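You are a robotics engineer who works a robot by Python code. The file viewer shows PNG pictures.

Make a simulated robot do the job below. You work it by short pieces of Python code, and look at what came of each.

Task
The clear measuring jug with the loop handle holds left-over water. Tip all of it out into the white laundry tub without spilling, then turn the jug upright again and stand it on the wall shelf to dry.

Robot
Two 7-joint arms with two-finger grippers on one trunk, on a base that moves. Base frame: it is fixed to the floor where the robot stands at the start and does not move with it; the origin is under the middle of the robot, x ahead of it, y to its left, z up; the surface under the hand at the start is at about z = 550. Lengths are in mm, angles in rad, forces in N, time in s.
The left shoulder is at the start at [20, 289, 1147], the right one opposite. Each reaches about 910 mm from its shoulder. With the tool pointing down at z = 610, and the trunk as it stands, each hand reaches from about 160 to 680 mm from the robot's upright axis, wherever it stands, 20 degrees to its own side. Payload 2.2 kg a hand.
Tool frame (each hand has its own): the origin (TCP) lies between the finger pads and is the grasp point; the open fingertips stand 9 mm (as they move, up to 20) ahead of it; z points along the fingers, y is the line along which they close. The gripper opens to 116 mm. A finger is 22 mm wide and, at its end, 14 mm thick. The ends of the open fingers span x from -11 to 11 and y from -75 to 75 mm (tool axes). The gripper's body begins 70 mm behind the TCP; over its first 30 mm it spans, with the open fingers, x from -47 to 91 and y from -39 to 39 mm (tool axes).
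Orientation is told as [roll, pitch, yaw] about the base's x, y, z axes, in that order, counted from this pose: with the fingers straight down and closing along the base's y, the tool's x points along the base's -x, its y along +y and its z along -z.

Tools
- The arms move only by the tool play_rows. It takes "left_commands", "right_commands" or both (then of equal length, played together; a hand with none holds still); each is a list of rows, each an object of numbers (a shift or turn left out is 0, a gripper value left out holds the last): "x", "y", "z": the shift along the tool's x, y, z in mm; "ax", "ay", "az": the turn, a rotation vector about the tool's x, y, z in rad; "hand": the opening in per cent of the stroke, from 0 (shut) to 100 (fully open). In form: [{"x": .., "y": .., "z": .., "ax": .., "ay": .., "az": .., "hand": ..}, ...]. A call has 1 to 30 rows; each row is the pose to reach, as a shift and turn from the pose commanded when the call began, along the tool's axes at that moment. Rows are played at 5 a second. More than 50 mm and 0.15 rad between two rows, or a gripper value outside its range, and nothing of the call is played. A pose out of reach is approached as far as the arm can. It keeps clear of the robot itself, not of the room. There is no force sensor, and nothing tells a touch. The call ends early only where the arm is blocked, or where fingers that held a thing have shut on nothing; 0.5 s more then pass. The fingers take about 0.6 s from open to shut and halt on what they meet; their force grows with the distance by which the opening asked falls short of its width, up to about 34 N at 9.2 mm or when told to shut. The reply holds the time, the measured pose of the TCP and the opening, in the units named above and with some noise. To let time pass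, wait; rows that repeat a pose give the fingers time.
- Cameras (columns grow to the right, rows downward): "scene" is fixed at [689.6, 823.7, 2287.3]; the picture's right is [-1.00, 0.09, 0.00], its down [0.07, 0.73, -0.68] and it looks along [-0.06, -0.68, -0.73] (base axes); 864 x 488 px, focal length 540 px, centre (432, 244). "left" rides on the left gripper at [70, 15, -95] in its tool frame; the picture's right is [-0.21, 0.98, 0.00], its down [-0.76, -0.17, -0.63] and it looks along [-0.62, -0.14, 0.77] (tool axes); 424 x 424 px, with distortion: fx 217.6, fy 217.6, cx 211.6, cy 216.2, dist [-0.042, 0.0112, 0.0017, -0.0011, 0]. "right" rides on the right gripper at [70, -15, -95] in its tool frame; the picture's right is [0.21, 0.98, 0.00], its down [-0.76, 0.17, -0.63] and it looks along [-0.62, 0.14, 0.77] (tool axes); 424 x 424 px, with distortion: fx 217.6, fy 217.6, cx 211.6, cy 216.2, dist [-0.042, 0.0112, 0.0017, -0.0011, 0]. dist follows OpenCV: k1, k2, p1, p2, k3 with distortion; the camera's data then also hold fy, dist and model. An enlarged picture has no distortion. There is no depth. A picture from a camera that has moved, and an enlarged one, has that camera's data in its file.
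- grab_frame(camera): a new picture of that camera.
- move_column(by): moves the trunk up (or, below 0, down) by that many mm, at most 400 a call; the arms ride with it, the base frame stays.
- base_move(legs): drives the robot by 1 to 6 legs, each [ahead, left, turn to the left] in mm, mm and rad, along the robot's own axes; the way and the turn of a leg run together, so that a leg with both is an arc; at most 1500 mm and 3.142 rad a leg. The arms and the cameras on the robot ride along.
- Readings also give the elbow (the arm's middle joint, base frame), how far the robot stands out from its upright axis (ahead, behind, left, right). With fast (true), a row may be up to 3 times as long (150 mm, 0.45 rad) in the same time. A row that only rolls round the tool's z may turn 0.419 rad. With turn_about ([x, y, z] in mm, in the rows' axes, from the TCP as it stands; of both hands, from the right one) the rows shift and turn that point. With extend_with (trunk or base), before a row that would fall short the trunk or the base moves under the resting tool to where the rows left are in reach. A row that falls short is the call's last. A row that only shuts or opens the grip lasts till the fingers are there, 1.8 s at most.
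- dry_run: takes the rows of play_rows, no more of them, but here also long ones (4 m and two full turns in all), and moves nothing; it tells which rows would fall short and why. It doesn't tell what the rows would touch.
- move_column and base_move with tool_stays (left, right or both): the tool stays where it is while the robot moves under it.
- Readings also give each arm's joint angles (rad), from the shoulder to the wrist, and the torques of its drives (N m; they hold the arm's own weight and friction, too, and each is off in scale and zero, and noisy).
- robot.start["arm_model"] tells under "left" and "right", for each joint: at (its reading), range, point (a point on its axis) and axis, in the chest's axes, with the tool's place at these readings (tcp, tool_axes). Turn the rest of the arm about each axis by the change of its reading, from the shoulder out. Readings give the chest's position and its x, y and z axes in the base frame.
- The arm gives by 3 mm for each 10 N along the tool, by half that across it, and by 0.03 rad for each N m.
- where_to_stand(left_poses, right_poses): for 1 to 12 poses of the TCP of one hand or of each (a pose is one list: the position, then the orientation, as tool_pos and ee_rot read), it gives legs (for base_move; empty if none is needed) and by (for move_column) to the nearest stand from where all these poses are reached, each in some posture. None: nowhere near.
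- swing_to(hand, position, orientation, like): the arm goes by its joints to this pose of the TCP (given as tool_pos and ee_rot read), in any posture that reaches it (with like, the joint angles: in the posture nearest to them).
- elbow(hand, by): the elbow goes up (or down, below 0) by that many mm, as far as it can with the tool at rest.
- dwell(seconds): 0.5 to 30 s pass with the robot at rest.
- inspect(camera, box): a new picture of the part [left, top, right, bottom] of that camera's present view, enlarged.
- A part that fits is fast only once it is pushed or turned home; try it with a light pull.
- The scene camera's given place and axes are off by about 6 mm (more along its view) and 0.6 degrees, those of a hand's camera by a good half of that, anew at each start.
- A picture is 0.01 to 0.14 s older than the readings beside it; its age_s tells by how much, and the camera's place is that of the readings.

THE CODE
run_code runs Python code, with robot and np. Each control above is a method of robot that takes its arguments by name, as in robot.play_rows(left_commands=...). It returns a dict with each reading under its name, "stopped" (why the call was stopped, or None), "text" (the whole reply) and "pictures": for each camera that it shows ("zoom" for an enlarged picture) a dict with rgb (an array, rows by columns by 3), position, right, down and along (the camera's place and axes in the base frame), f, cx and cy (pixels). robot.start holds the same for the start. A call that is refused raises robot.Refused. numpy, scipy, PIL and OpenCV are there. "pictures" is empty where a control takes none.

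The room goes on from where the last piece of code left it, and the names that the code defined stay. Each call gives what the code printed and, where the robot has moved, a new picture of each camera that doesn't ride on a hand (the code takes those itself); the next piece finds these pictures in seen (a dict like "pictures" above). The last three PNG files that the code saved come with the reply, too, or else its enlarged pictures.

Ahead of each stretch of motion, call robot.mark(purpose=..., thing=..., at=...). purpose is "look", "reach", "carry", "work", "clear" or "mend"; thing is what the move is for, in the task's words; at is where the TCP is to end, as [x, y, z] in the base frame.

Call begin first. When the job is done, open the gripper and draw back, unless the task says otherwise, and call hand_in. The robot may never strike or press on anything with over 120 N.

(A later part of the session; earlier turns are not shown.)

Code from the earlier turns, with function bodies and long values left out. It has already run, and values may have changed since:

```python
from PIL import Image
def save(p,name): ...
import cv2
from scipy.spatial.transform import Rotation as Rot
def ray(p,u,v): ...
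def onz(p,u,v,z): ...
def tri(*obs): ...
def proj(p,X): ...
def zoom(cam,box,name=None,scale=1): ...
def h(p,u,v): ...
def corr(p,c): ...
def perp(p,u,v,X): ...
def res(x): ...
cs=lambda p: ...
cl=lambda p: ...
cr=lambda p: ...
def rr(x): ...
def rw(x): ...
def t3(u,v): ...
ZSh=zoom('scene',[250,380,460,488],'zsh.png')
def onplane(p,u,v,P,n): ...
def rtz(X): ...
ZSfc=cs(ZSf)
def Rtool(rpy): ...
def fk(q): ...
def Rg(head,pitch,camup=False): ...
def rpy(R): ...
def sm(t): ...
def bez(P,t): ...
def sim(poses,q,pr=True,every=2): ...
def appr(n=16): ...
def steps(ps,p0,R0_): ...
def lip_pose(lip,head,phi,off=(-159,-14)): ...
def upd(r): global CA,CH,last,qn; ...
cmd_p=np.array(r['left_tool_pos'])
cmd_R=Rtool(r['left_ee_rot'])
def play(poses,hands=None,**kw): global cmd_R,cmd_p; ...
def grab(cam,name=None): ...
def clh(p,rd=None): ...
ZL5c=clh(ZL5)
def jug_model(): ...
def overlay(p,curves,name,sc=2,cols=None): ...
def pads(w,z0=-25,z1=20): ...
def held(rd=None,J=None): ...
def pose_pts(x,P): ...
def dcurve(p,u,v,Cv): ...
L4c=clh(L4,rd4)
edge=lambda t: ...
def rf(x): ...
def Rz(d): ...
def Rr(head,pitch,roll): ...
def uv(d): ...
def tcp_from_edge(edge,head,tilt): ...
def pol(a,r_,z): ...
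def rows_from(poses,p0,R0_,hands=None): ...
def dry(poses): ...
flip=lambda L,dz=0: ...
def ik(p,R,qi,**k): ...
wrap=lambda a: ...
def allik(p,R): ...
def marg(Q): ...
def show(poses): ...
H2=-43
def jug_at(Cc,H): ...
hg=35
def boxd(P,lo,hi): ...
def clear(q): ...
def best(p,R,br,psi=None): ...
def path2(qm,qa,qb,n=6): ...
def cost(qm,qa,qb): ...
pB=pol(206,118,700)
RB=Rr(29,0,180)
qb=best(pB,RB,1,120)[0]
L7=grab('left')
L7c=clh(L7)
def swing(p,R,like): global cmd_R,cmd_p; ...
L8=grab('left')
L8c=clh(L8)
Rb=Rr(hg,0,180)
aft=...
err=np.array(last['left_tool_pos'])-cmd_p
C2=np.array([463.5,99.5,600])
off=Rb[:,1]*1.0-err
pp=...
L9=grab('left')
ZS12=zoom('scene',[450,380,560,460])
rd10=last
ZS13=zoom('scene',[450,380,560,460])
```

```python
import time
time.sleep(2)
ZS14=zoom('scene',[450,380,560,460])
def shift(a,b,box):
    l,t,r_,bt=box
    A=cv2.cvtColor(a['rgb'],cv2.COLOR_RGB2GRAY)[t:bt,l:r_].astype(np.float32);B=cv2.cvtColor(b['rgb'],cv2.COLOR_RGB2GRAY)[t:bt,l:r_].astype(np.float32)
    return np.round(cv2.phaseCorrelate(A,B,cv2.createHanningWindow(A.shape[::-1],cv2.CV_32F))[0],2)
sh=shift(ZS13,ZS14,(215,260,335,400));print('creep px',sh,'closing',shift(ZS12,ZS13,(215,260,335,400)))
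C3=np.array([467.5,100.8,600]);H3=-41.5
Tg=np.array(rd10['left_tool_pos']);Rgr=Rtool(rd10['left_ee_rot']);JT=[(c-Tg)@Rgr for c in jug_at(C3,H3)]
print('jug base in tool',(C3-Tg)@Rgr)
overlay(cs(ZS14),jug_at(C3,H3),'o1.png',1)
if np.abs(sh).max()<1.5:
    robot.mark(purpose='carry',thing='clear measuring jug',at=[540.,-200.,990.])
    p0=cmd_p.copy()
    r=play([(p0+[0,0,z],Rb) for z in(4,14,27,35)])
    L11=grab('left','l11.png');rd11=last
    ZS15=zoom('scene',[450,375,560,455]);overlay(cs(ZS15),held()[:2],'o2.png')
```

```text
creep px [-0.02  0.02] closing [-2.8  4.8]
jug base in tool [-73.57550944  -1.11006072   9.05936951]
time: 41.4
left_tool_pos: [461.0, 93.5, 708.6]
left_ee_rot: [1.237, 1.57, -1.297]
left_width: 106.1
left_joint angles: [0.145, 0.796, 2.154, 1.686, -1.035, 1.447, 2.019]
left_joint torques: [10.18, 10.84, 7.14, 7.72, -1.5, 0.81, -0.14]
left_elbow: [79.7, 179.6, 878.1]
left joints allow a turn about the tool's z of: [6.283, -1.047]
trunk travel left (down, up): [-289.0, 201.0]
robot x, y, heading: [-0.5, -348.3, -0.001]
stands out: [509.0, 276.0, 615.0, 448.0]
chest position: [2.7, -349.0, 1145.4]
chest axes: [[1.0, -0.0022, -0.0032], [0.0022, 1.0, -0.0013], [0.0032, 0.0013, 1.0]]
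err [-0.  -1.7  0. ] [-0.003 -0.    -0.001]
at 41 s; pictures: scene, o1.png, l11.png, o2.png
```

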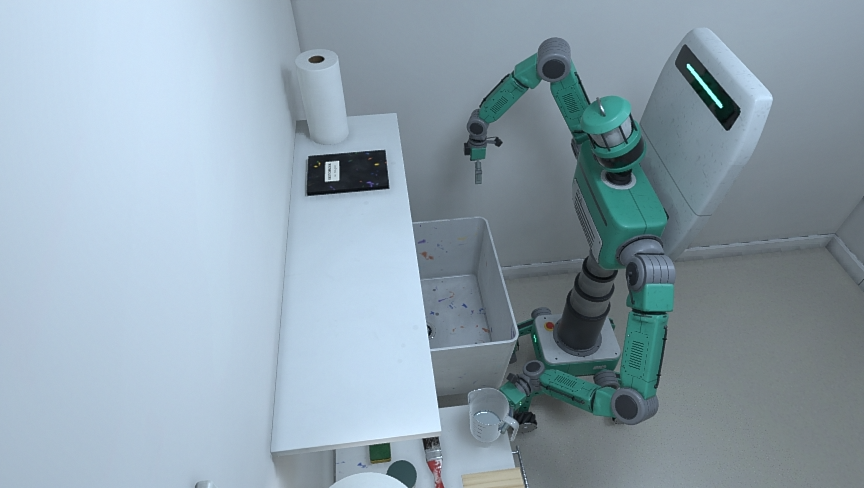

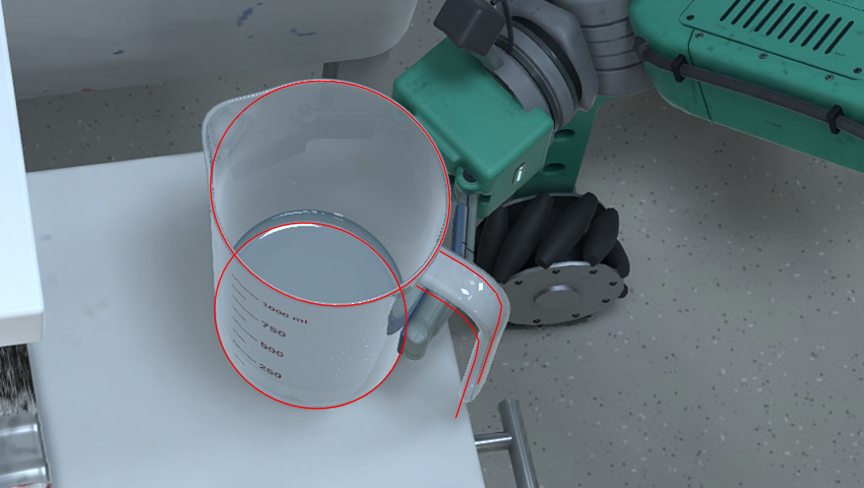

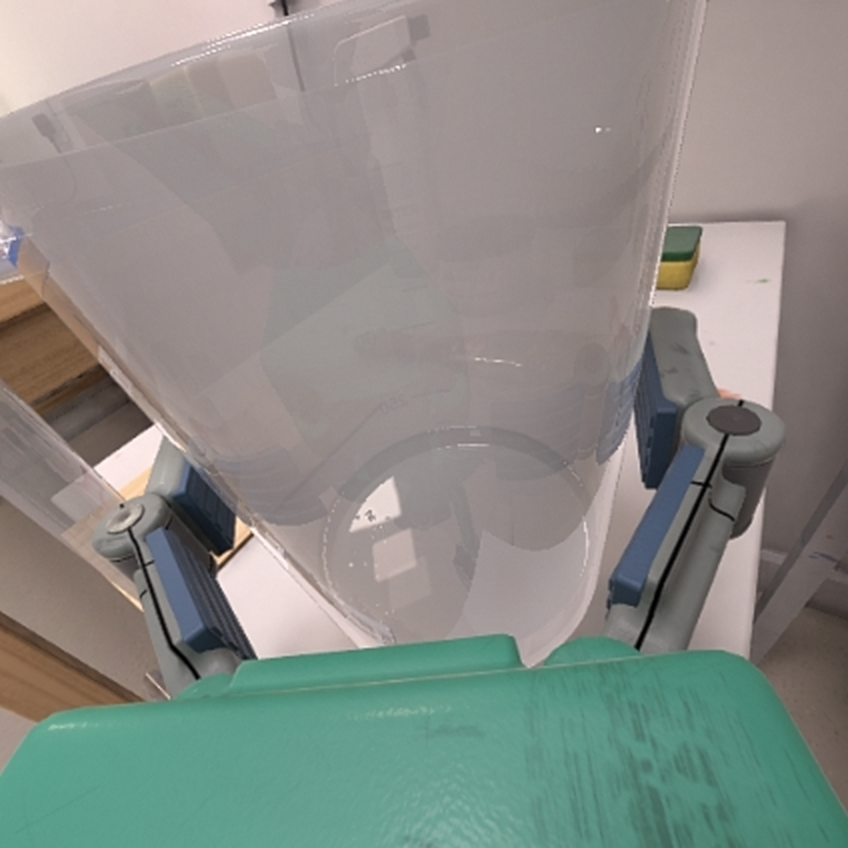

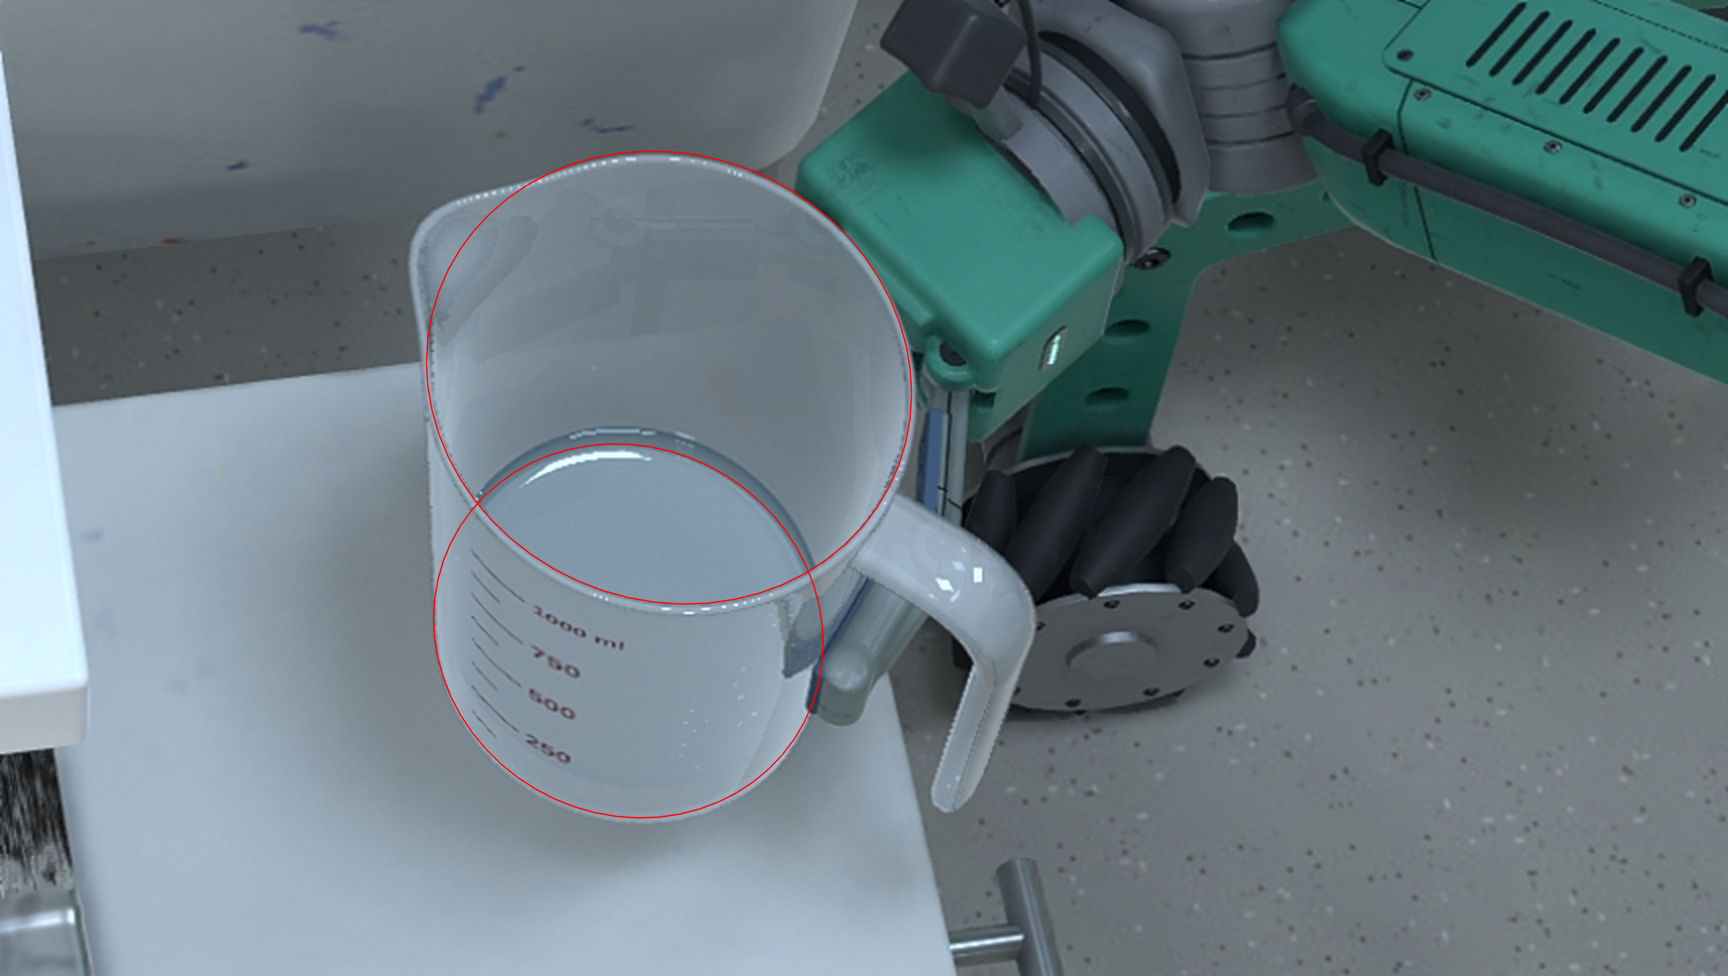

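```python
print('tap outlet',tri(h(ZL5c,260,404),h(L7c,372,421),h(L4c,386,496)),onplane(*h(ZL5c,260,404),np.array([0,-325,0.]),np.array([0,1.,0])),'riser',onplane(*h(ZL5c,497,120),np.array([0,-322,0.]),np.array([0,1.,0])))
def arc(P,n,ease=.7):
    ts=np.linspace(0,1,400);X=np.array([bez(P,t) for t in ts]);L=np.r_[0,np.cumsum(np.linalg.norm(np.diff(X,axis=0),axis=1))]
    S=[ease*sm(i/n)+(1-ease)*i/n for i in range(1,n+1)]
    return [bez(P,np.interp(s*L[-1],L,ts)) for s in S],S
HP=-8;P1=np.array([535,-195,990.])
X,S=arc([cmd_p,[470,110,900],[515,120,1075],[535,0,1020],P1],24,.85)
carry=[(x,Rr(35+(HP-35)*(1-(1-s)**1.4),0,180)) for x,s in zip(X,S)]
SP2=[((0,s*65,0),16) for s in(-1,1)]+[((0,s*60,-30),16) for s in(-1,1)]+[((0,s*20,-88),32) for s in(-1,1)]+[((-30,0,-100),26),((72,15,-98),25),((0,0,-140),40),((0,0,-207),62)]
def tubclear(p,R):
    J=np.vstack([p+c@R.T for c in JT])
    def d(P):  # distance to the tub's wall shell
        q=np.abs(P[:2]-[572,-330])-[222-45,280-45];sd=np.linalg.norm(np.maximum(q,0))+min(q.max(),0)-45
        return np.hypot(max(0,abs(sd+10)-10),max(0,P[2]-870))
    return round(min(d(P) for P in J)),round(min(d(p+R@np.array(c))-r_ for c,r_ in SP2))
print([tubclear(*x) for x in carry]);print(steps(carry,cmd_p,cmd_R),dry(carry));show(carry[::2])
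```

```text
tap outlet (array([ 718.2, -338.2, 1075.9]), [2.7, 1.9, 0.9]) [ 710.54328691 -325.         1065.66807745] riser [ 904.56473277 -322.          995.22819089]
[(92, 21), (93, 25), (94, 30), (95, 36), (96, 43), (97, 50), (103, 57), (106, 64), (104, 70), (99, 80), (91, 94), (84, 104), (78, 108), (73, 103), (73, 95), (71, 88), (68, 82), (64, 76), (60, 72), (61, 68), (68, 65), (73, 62), (74, 61), (75, 60)]
(np.float64(33.4), 0.05) every row is in reach
[461  96 715]      +++####++++.......++++##########++.......... | +++##+++.....+++++++++##########++.......... | ............................................ | ............................................
[463  98 740]      +++###++++.......++++##########++........... | +++##+++.....++++++++##########++........... | ............................................ | ............................................
[466 100 780]      ++##++++........++++##########+............. | ++##++++....++++++++##########+............. | ..................................+......... | ..................................+.........
[472 102 831]      +##++.........+++###########++.............. | +##++++....++++++###########++.............. | ................................+++......... | ................................+++.........
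[481 100 891]      ++...........+++###########+................ | ++++++....++++#############+................ | ...............................++++......... | ...............................++++.........
[495  88 953]      ...........+++++##########+................. | +#++++....++##############+................. | ..................................++........ | ..................................++........
[ 513   49 1003]   ............++++++++++++++++................ | ++++++....++++++++++++++++++................ | ............................................ | ............................................
[ 525  -14 1016]   ...............++++++++++++++++............. | ..++++....+++++++++++++++++++++............. | ............................................ | ............................................
[ 531  -73 1011]   .................++++++++++++++++........... | ....++.....++++++++++++++++++++++........... | ............................................ | ............................................
[ 534 -124 1002]   ...................+++++++++++++++++........ | .....+.....++#####################++........ | ............................................ | ............................................
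[ 535 -164  995]   ....................+++++++++#####+++....... | ......+....++######################++....... | ............................................ | ............................................
[ 535 -189  991]   .....................++++++++#######+++..... | ...........++#######################+++..... | ............................................ | ............................................
at 41 s; pictures: scene
```

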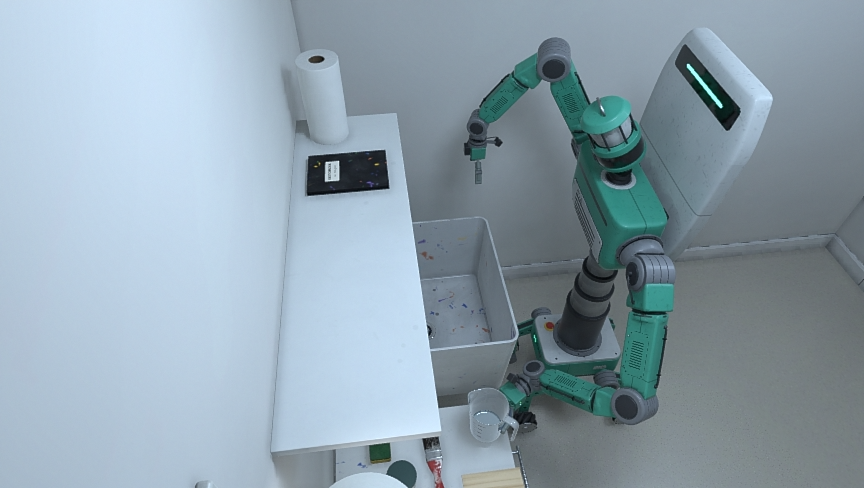

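```python
robot.mark(purpose='carry',thing='clear measuring jug',at=[float(v) for v in P1])
r=play(carry);rd12=last
L12=grab('left','l12.png')
ZS16=zoom('scene',[400,220,560,350]);overlay(cs(ZS16),held()[:2],'o2.png')
```

```text
time: 46.7
left_tool_pos: [535.0, -196.1, 989.3]
left_ee_rot: [0.564, 1.569, -2.714]
left_width: 106.1
left_joint angles: [0.752, 0.71, 1.963, 2.257, -0.511, 1.229, 1.346]
left_joint torques: [16.3, 3.23, 9.85, 7.04, -1.56, -0.59, -0.06]
left_elbow: [232.4, 154.0, 936.4]
left joints allow a turn about the tool's z of: [6.109, -2.269]
trunk travel left (down, up): [-289.0, 201.0]
robot x, y, heading: [-0.5, -348.3, -0.001]
stands out: [556.0, 276.0, 581.0, 448.0]
chest position: [4.6, -351.4, 1145.5]
chest axes: [[1.0, -0.0022, -0.0037], [0.0022, 1.0, -0.0003], [0.0037, 0.0003, 1.0]]
err [ 0.  -1.1 -0.7] [ 0.003 -0.002 -0.001]
at 47 s; pictures: scene, l12.png, o2.png
```

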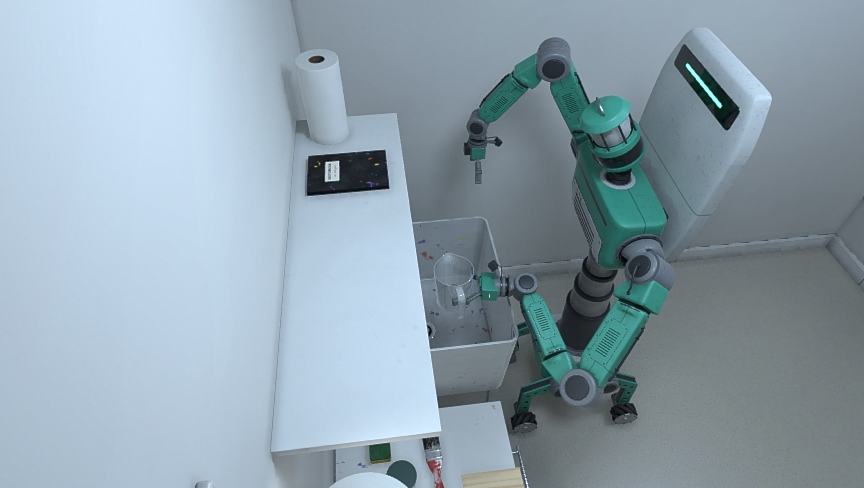

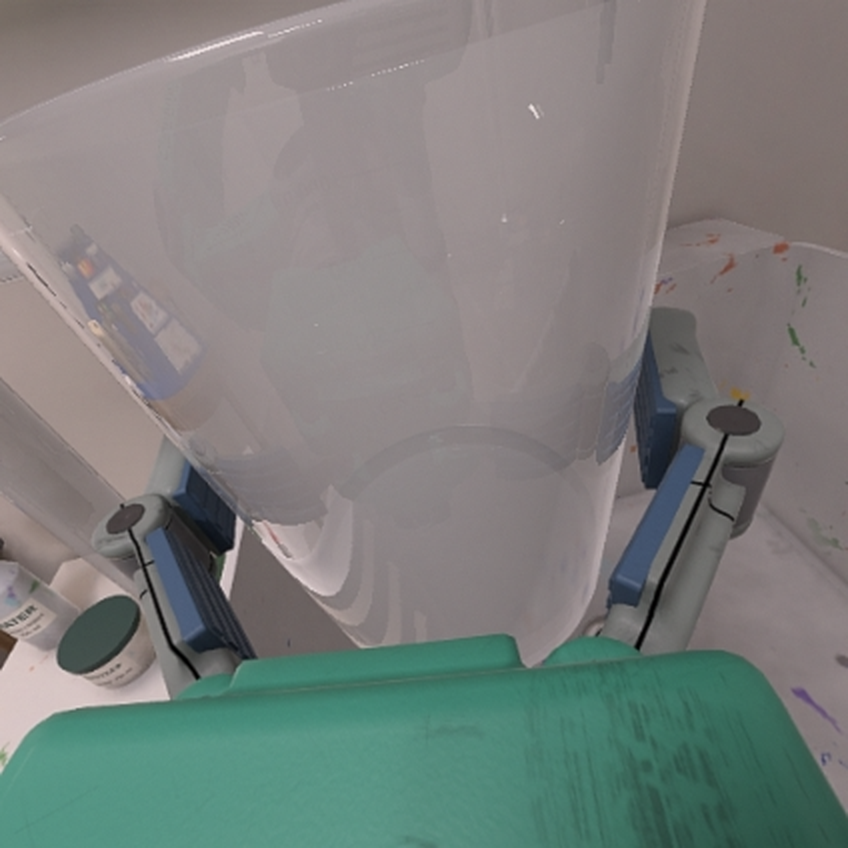

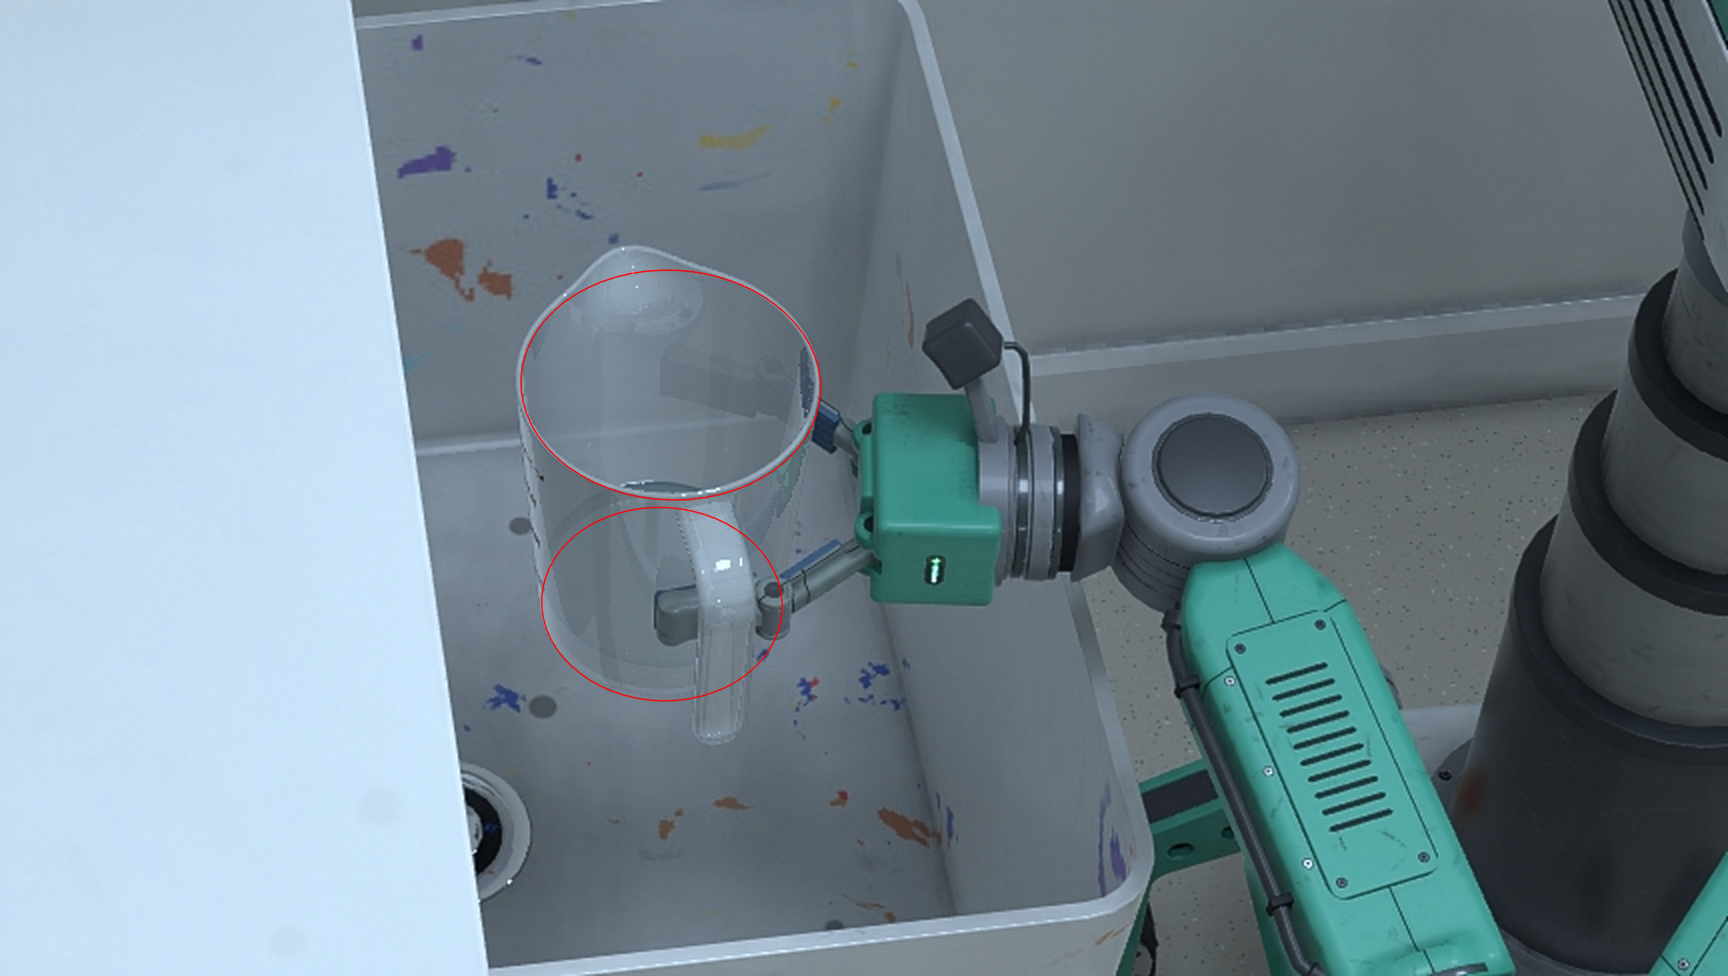

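```python
R1_=Rr(HP,0,180);axp=uv(HP+13.5)
def pour(phi):
    f=np.radians(phi);R=Rot.from_rotvec(axp*f).as_matrix()@R1_;s=np.sin(min(f,np.pi/2))
    return P1+np.array([12,-40,-55])*s,R
phis=[2,7,14,22,30,38,46,53,59,63.5,67,70,72.5,75,77.5,80,82.5,85,87.5,90,92.5,95,98,101.5,105,108.5,112,115,117,118]
pp=[pour(f) for f in phis]
lipT=(C3+uv(H3)*73+[0,0,141]-Tg)@Rgr
print([((p+R@lipT).round(),(p-R[:,2]*207).round()[2],tubclear(p,R)) for p,R in pp[3::4]]);t=dry(pp);print(steps(pp,cmd_p,cmd_R),t)
if t.startswith('every') and min(min(tubclear(*x)) for x in pp)>35:
    robot.mark(purpose='work',thing='clear measuring jug',at=[float(v) for v in pp[-1][0]])
    r=play(pp)
    if not r['stopped']: upd(robot.dwell(seconds=1.5))
    L13=grab('left','l13.png')
    ZS17=zoom('scene',[400,230,560,360],'zs17.png')
    R13=grab('right','r13.png')
```

```text
[(array([ 558., -303., 1004.]), np.float64(987.0), (83, 56)), (array([ 563., -324.,  927.]), np.float64(985.0), (95, 53)), (array([ 564., -320.,  892.]), np.float64(984.0), (99, 52)), (array([ 563., -312.,  875.]), np.float64(983.0), (97, 52)), (array([ 562., -301.,  861.]), np.float64(983.0), (92, 51)), (array([ 561., -285.,  849.]), np.float64(982.0), (88, 50)), (array([ 559., -264.,  839.]), np.float64(979.0), (91, 47))]
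(np.float64(9.2), 0.14) every row is in reach
time: 53.8
left_tool_pos: [545.9, -235.1, 934.8]
left_ee_rot: [-1.339, -0.491, 1.671]
left_width: 106.1
left_joint angles: [1.283, 0.414, 1.377, 2.033, -0.122, 1.845, -0.284]
left_joint torques: [19.23, 0.15, 10.15, 3.96, -1.41, 0.37, -0.07]
left_elbow: [349.0, 53.7, 1039.8]
left joints allow a turn about the tool's z of: [3.84, -4.363]
trunk travel left (down, up): [-289.0, 201.0]
robot x, y, heading: [-0.5, -348.3, -0.001]
stands out: [577.0, 276.0, 472.0, 449.0]
chest position: [3.7, -350.8, 1144.1]
chest axes: [[1.0, -0.0022, -0.004], [0.0022, 1.0, 0.0005], [0.004, -0.0005, 1.0]]
err [-1.1 -0.1 -0.2] [ 0.002 -0.004  0.001]
at 55 s; pictures: scene, l13.png, zs17.png, r13.png
```

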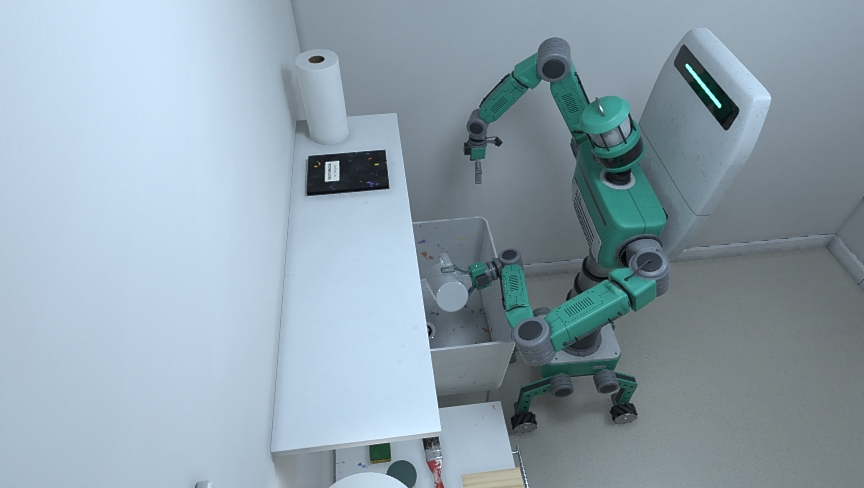

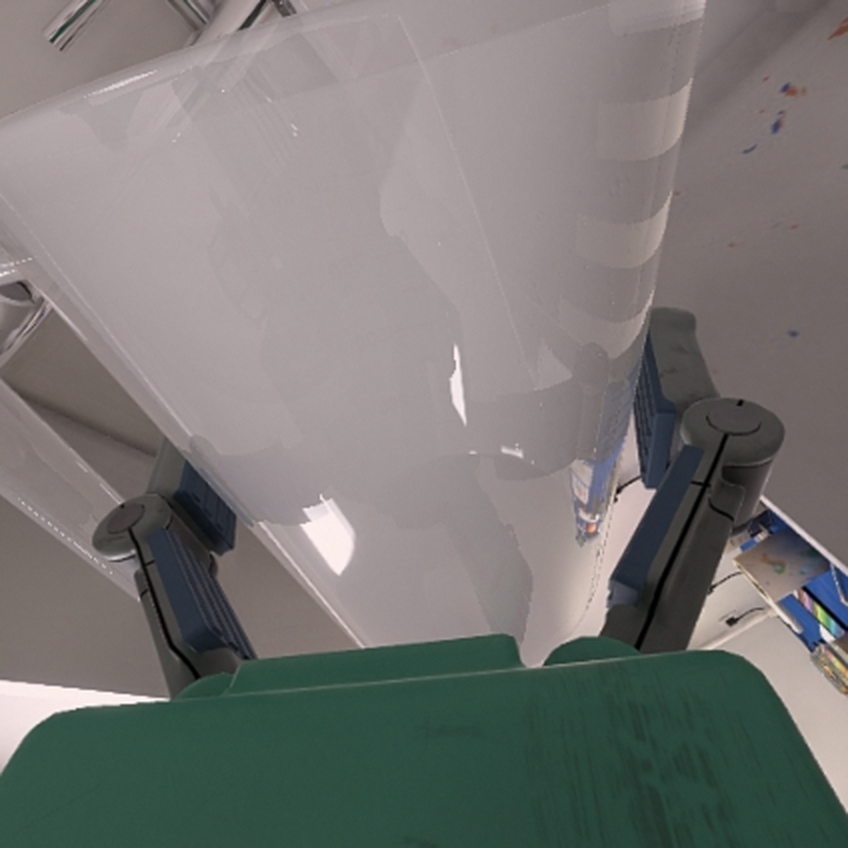

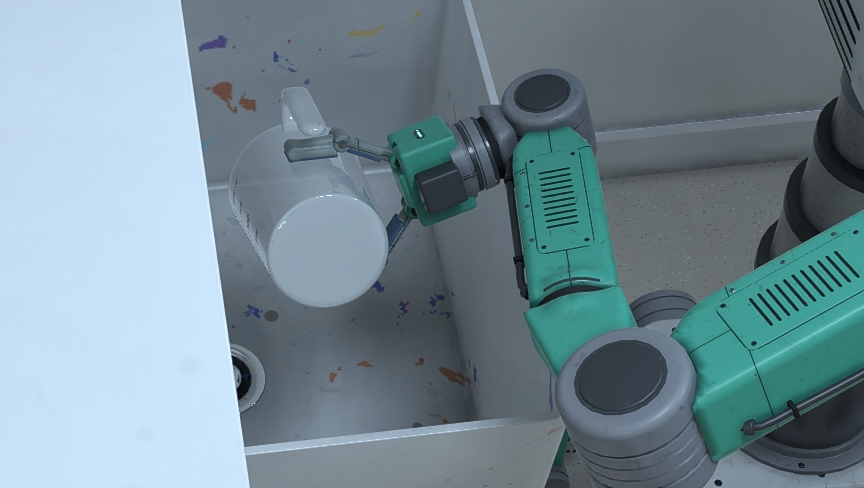

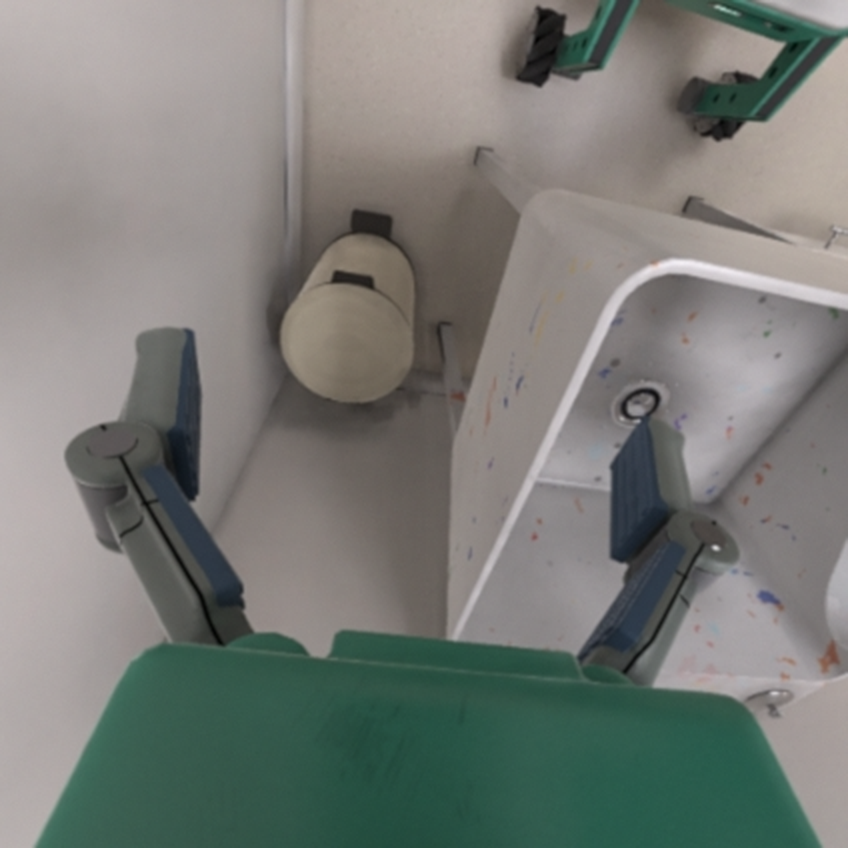

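```python
ZR5=zoom('right',[300,170,424,350],'zr5.png',2)
ZShc=cs(ZSh)
for z in(1355,1360,1365): print(z,onz(ZShc,786,254,z).round(1),onz(ZSfc,580,210,z).round(1),onz(ZShc,84,343,z).round(1))
Pa,Pb=onz(ZShc,786,254,1360),onz(ZSfc,580,210,1360);nf=np.cross(Pa-Pb,[0,0,1]);nf/=np.linalg.norm(nf)
print('front face from hand camera: top',onplane(*h(ZL5c,79,742),Pa,nf).round(1),onplane(*h(ZL5c,236,847),Pa,nf).round(1),'bottom',onplane(*h(ZL5c,74,722),Pa,nf).round(1),onplane(*h(ZL5c,268,847),Pa,nf).round(1))
im=Image.fromarray(L7['rgb']).crop((220,280,300,330)).resize((1280,800),Image.BICUBIC);im.save('e7.png')
print('near corner thickness',onplane(ZShc,787,273,Pa,np.cross(nf,[0,0,1])))
```

```text
1355 [ 646.6  415.5 1355. ] [ 680.7 -587.3 1355. ] [ 945.2  426.8 1355. ]
1360 [ 646.9  417.6 1360. ] [ 680.8 -579.8 1360. ] [ 943.8  428.9 1360. ]
1365 [ 647.1  419.8 1365. ] [ 680.9 -572.2 1365. ] [ 942.5  431.1 1365. ]
front face from hand camera: top [ 681.  -585.4 1365.7] [ 675.3 -418.4 1366.4] bottom [ 680.9 -581.9 1347.5] [ 674.  -381.  1346.3]
near corner thickness [ 646.29186577  417.6236884  1340.31901008]
at 55 s; pictures: zr5.png, e7.png
```

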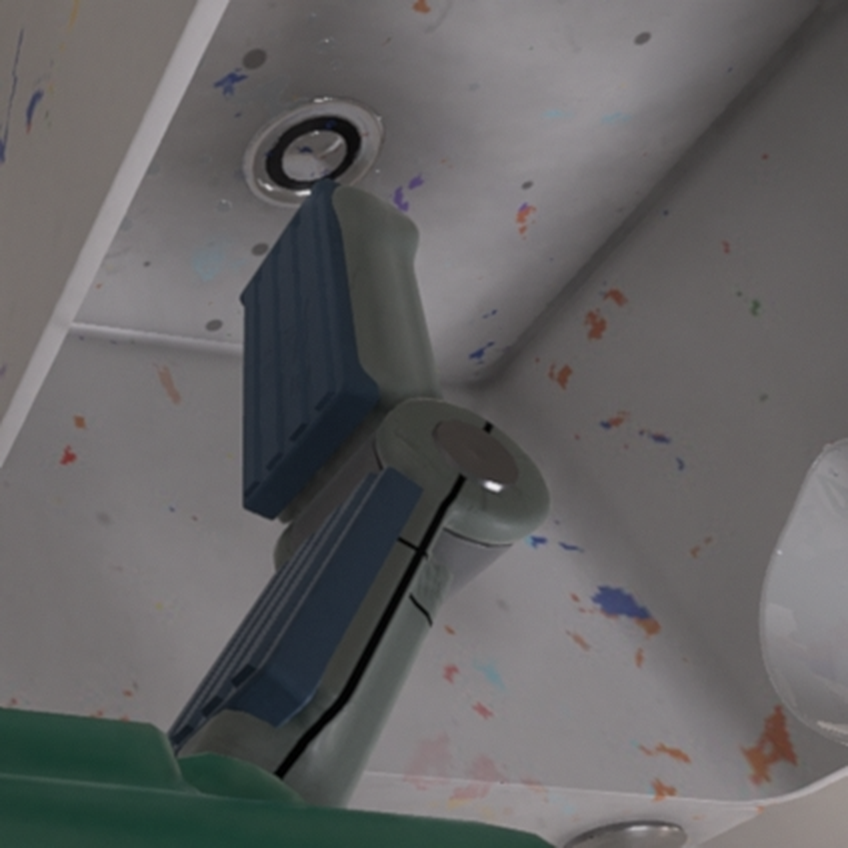

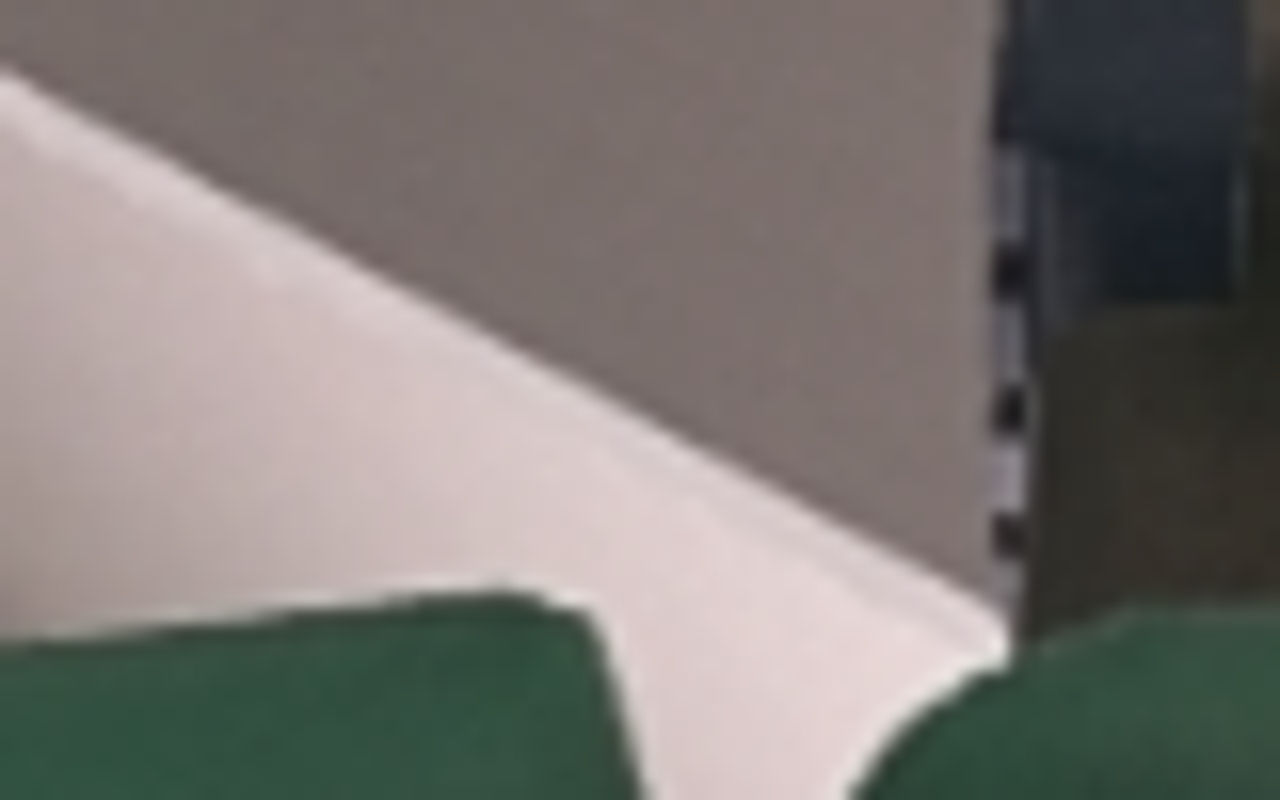

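```python
ph=[115,109,101,93,85,77,69,61,53,45,37,29,21.5,14.5,8.5,4,1]
zs=[0,0,0,0,0,0,0,1,3,7,13,21,32,46,64,86,112]
pp=[(pour(f)[0]+[0,0,z],pour(f)[1]) for f,z in zip(ph,zs)]
for z in(1132,1164,1196,1226,1253,1275,1290):
    s=(z-1100)/190;pp.append((np.array([535+8*s,-195+30*s,z]),R1_))
PS=np.array([768,-70,1363+73.6]);RS=Rr(0,0,180)
X,S=arc([pp[-1][0],[543,-155,1460],[560,-140,1530],PS+[-40,-15,75],PS+[0,0,18]],17,.75)
up=[(x,Rr(HP*(1-s),0,180)) for x,s in zip(X,S)]
def shelfclear(p,R):
    J=np.vstack([p+c@R.T for c in JT]+[p+(JT[0]*f+JT[1]*(1-f))@R.T for f in(.25,.5,.75)])
    d=lambda P:np.hypot(max(0,646.9+(417.6-P[1])*.034-P[0]),max(0,P[2]-1366,1340-P[2]))
    return round(min(d(P) for P in J)),round(min(d(p+R@np.array(c))-r_ for c,r_ in SP2))
print([shelfclear(*x) for x in pp[-3:]+up]);t=dry(pp);print(steps(pp,cmd_p,cmd_R),t,dry(pp[1::2]+up+[(PS,RS)]));show(pp[1::3]+up[::2])
if t.startswith('every'):
    robot.mark(purpose='carry',thing='clear measuring jug',at=[float(v) for v in PS])
    r=play(pp);rd14=last
    L14=grab('left','l14.png')
    ZL14=zoom('left',[304,0,424,120],'zl14.png',2)
    ZS18=zoom('scene',[400,170,560,290]);overlay(cs(ZS18),held()[:2],'o2.png')
```

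```text
[(60, 128), (57, 115), (56, 107), (56, 104), (58, 100), (57, 97), (58, 96), (57, 95), (53, 99), (44, 105), (39, 112), (47, 116), (57, 116), (59, 116), (57, 98), (50, 79), (42, 63), (32, 50), (23, 39), (16, 33)]
(np.float64(32.4), 0.14) every row is in reach every row is in reach
[ 547 -235  935]   ..........+++###++++...........+++######+++. | ..........+++###########################+++. | ............................................ | ............................................
[ 547 -235  935]   .........+++#+++++...............++####++++. | .........+++###########################++++. | ............................................ | ............................................
[ 545 -230  943]   .........+++++................+++.....++++.. | .........++############################+++.. | ............................................ | ............................................
[ 542 -219  970]   ........+....................+++++++++...... | ........++############################++.... | ............................................ | ............................................
[ 538 -205 1022]   .............................++++++++++..... | .......+++##########################+++..... | ............................................ | ............................................
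[ 535 -196 1101]   ............................................ | ..........++++++++++++++++++++++++++++...... | ............................................ | ............................................
[ 539 -180 1196]   ............................................ | .....+....++++++++++++++++++++++++++........ | ............................................ | ...................++++.....................
[ 542 -167 1275]   .............++++++++++++++++++............. | ............++++#################++......... | ..................+++++++................... | ..................++++#++...................
[ 543 -164 1299]   .............+++++++####+++++++++........... | .............++++################++......... | ..................++++##+................... | ..................++++##+...................
[ 544 -162 1333]   ...............+++###########++++++......... | ...............+++###############++......... | ..................++++##++.................. | ..................++++##++..................
[ 547 -157 1383]   ................+++#############+++......... | ................+++#############+++......... | ..................+++++##++................. | ..................+++++##++.................
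[ 563 -148 1441]   .................++##############++......... | .................++##############++......... | ...................+++++++++................ | ...................+++++++++................
[ 605 -129 1486]   ................+++##############++......... | ................+++##############++......... | ....................+++++++++............... | ....................+++++++++...............
[ 663 -107 1498]   ..++......+++++++#################++........ | ..++......+++++++#################++........ | .......................++++++............... | .......................++++++...............
[ 715  -89 1489]   .+++++++++++######################++........ | .+++++++++++######################++........ | ............................................ | ............................................
[ 752  -76 1471]   ++++###+.#########################+++....... | ++++####+##########################++....... | ............................................ | ............................................
[ 768  -70 1455]   ++++###+.#########################+++....... | ++++####+##########################++....... | ............................................ | ............................................
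time: 61.1
left_tool_pos: [542.6, -165.2, 1289.8]
left_ee_rot: [0.651, 1.568, -2.63]
left_width: 105.9
left_joint angles: [1.482, 0.737, 2.171, 2.271, 0.368, 1.461, 1.119]
left_joint torques: [18.52, 0.36, 9.74, -0.43, -1.35, -0.72, -0.09]
left_elbow: [309.8, 161.3, 1138.3]
left joints allow a turn about the tool's z of: [5.585, -2.269]
trunk travel left (down, up): [-289.0, 201.0]
robot x, y, heading: [-0.5, -348.3, -0.001]
stands out: [563.0, 276.0, 594.0, 448.0]
chest position: [4.1, -349.7, 1143.1]
chest axes: [[1.0, -0.0022, -0.0038], [0.0022, 1.0, -0.0004], [0.0038, 0.0004, 1.0]]
err [-0.4 -0.2 -0.2] [ 0.    -0.002 -0.002]
at 61 s; pictures: scene, l14.png, zl14.png, o2.png
```

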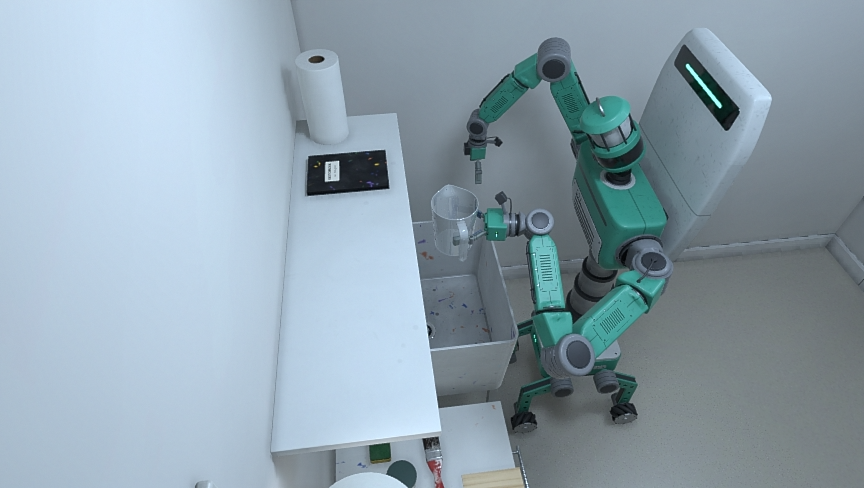

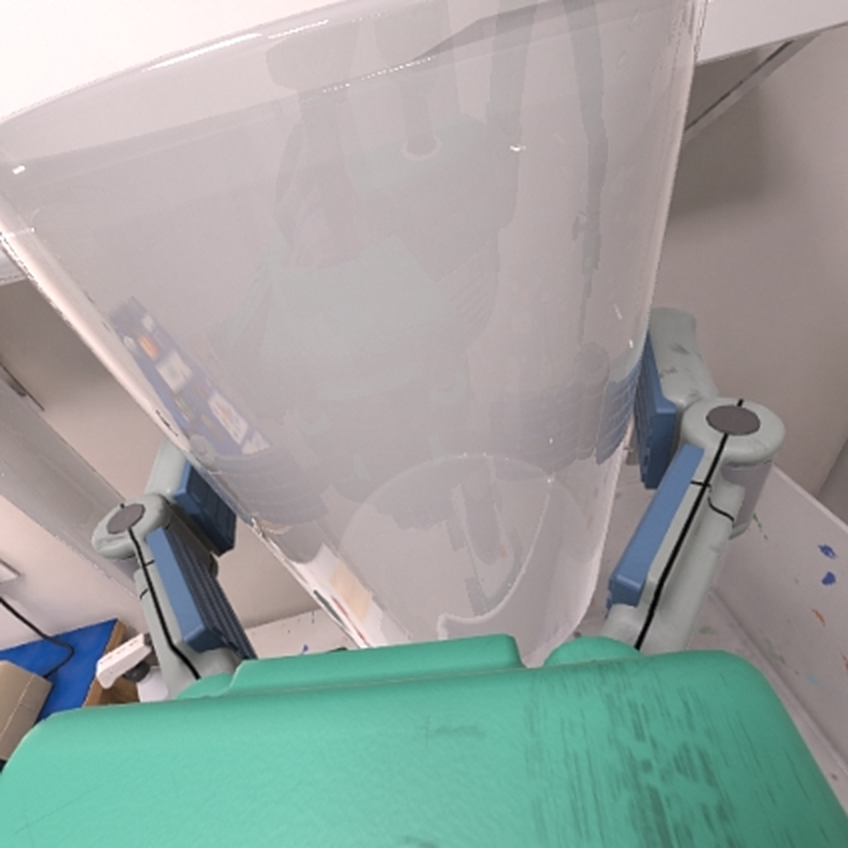

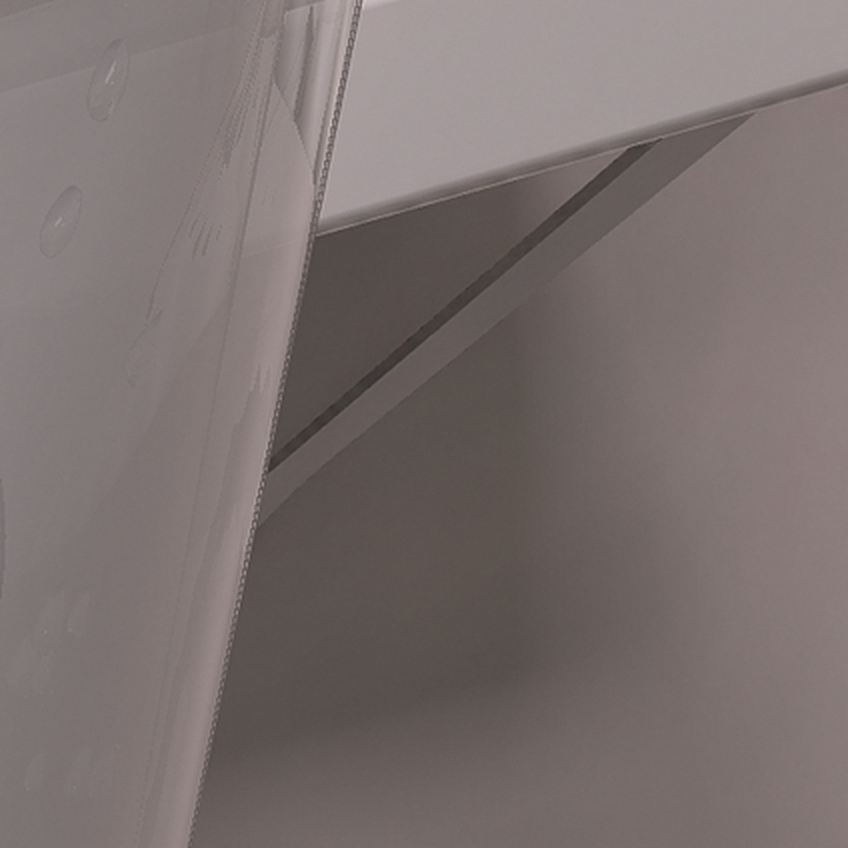

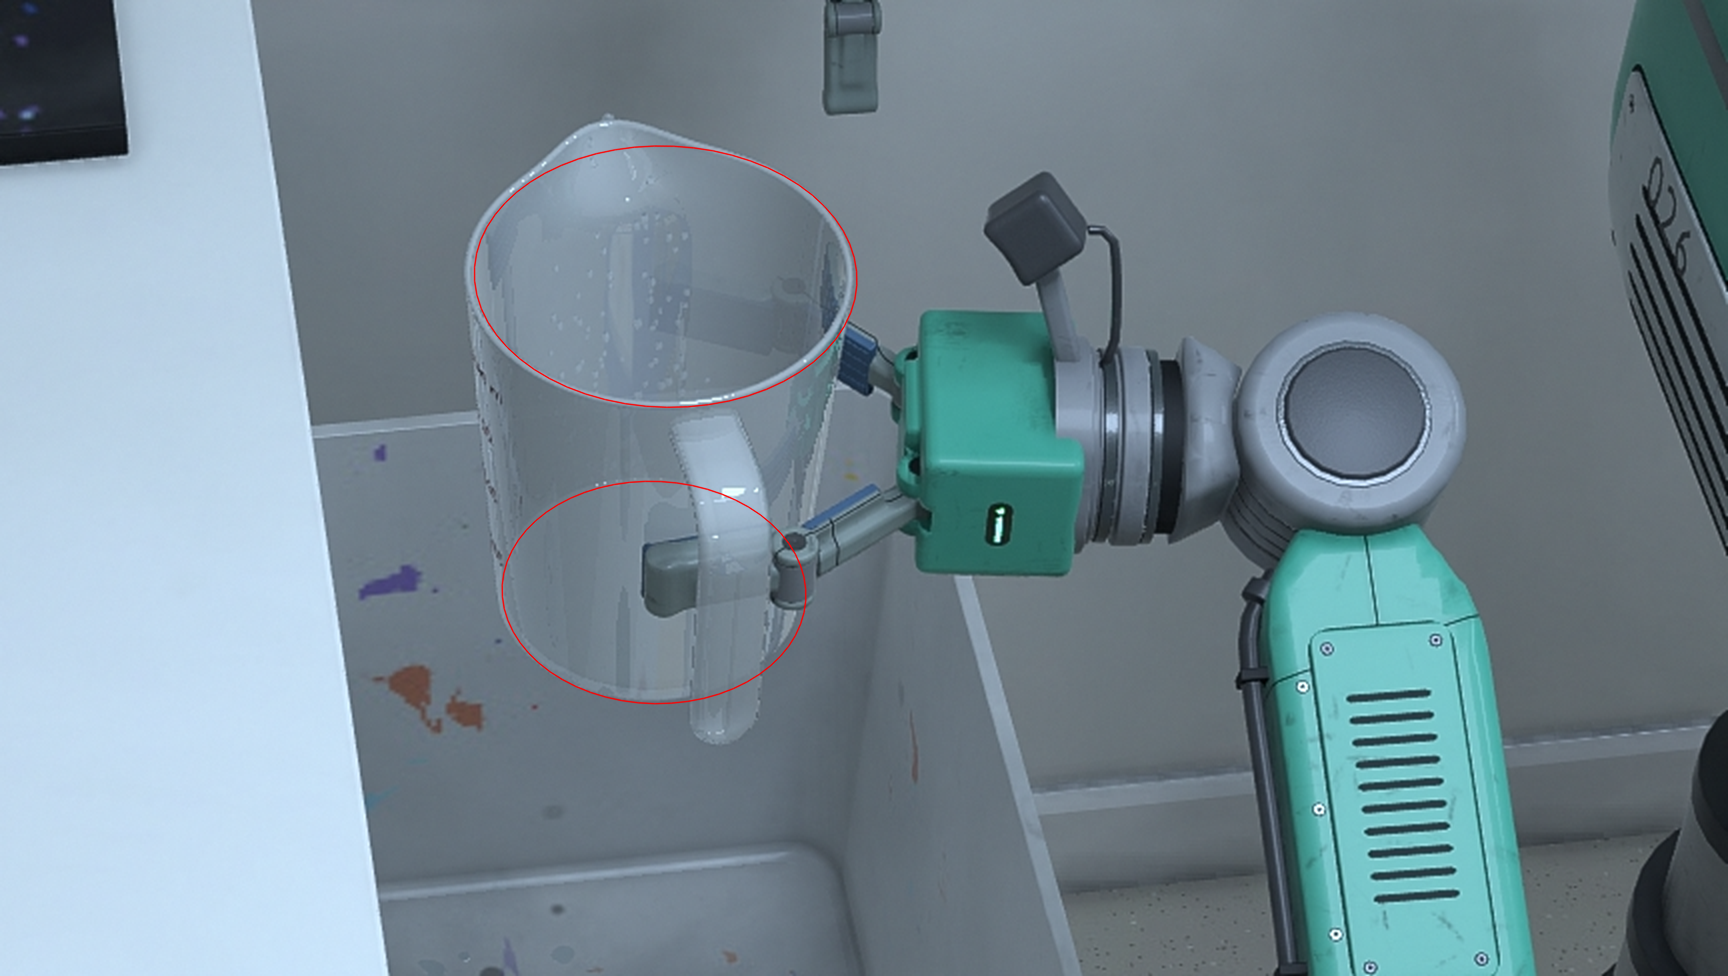

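```python
ZL14c=clh(ZL14)
for p in(ZL14c,ZL14):
    print('bottom',onplane(*h(p,320,236),Pa,nf).round(1),onplane(*h(p,845,83),Pa,nf).round(1),'top',onplane(*h(p,290,8),Pa,nf).round(1),onplane(*h(p,20,95),Pa,nf).round(1))
zb=onplane(*h(ZL14c,320,236),Pa,nf)[2]
if 1333<zb<1350:
    r=play(up);rd15=last
    L15=grab('left','l15.png')
    ZS19=zoom('scene',[300,150,480,290]);overlay(cs(ZS19),held()[:2],'o2.png')
```

```text
bottom [ 672.  -319.7 1338.2] [ 674.3 -389.7 1338.8] top [ 671.7 -311.4 1360.6] [ 670.5 -278.2 1359.6]
bottom [ 671.9 -318.9 1341. ] [ 674.3 -389.1 1341.6] top [ 671.6 -310.6 1363.7] [ 670.5 -277.2 1362.7]
time: 65.1
left_tool_pos: [768.3, -70.5, 1452.8]
left_ee_rot: [0.163, 1.567, -2.979]
left_width: 105.9
left_joint angles: [1.848, 0.492, 2.063, 1.166, 0.59, 0.951, 0.71]
left_joint torques: [24.69, -0.83, 9.02, 1.99, -0.8, -1.28, -0.09]
left_elbow: [339.4, 82.2, 1253.0]
left joints allow a turn about the tool's z of: [6.283, -2.443]
trunk travel left (down, up): [-289.0, 201.0]
robot x, y, heading: [-0.5, -348.3, -0.001]
stands out: [780.0, 276.0, 520.0, 448.0]
chest position: [4.4, -349.8, 1143.1]
chest axes: [[1.0, -0.0023, -0.0044], [0.0023, 1.0, -0.0005], [0.0044, 0.0005, 1.0]]
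err [ 0.3 -0.5 -1.8] [-0.    -0.004 -0.001]
at 65 s; pictures: scene, l15.png, o2.png
```

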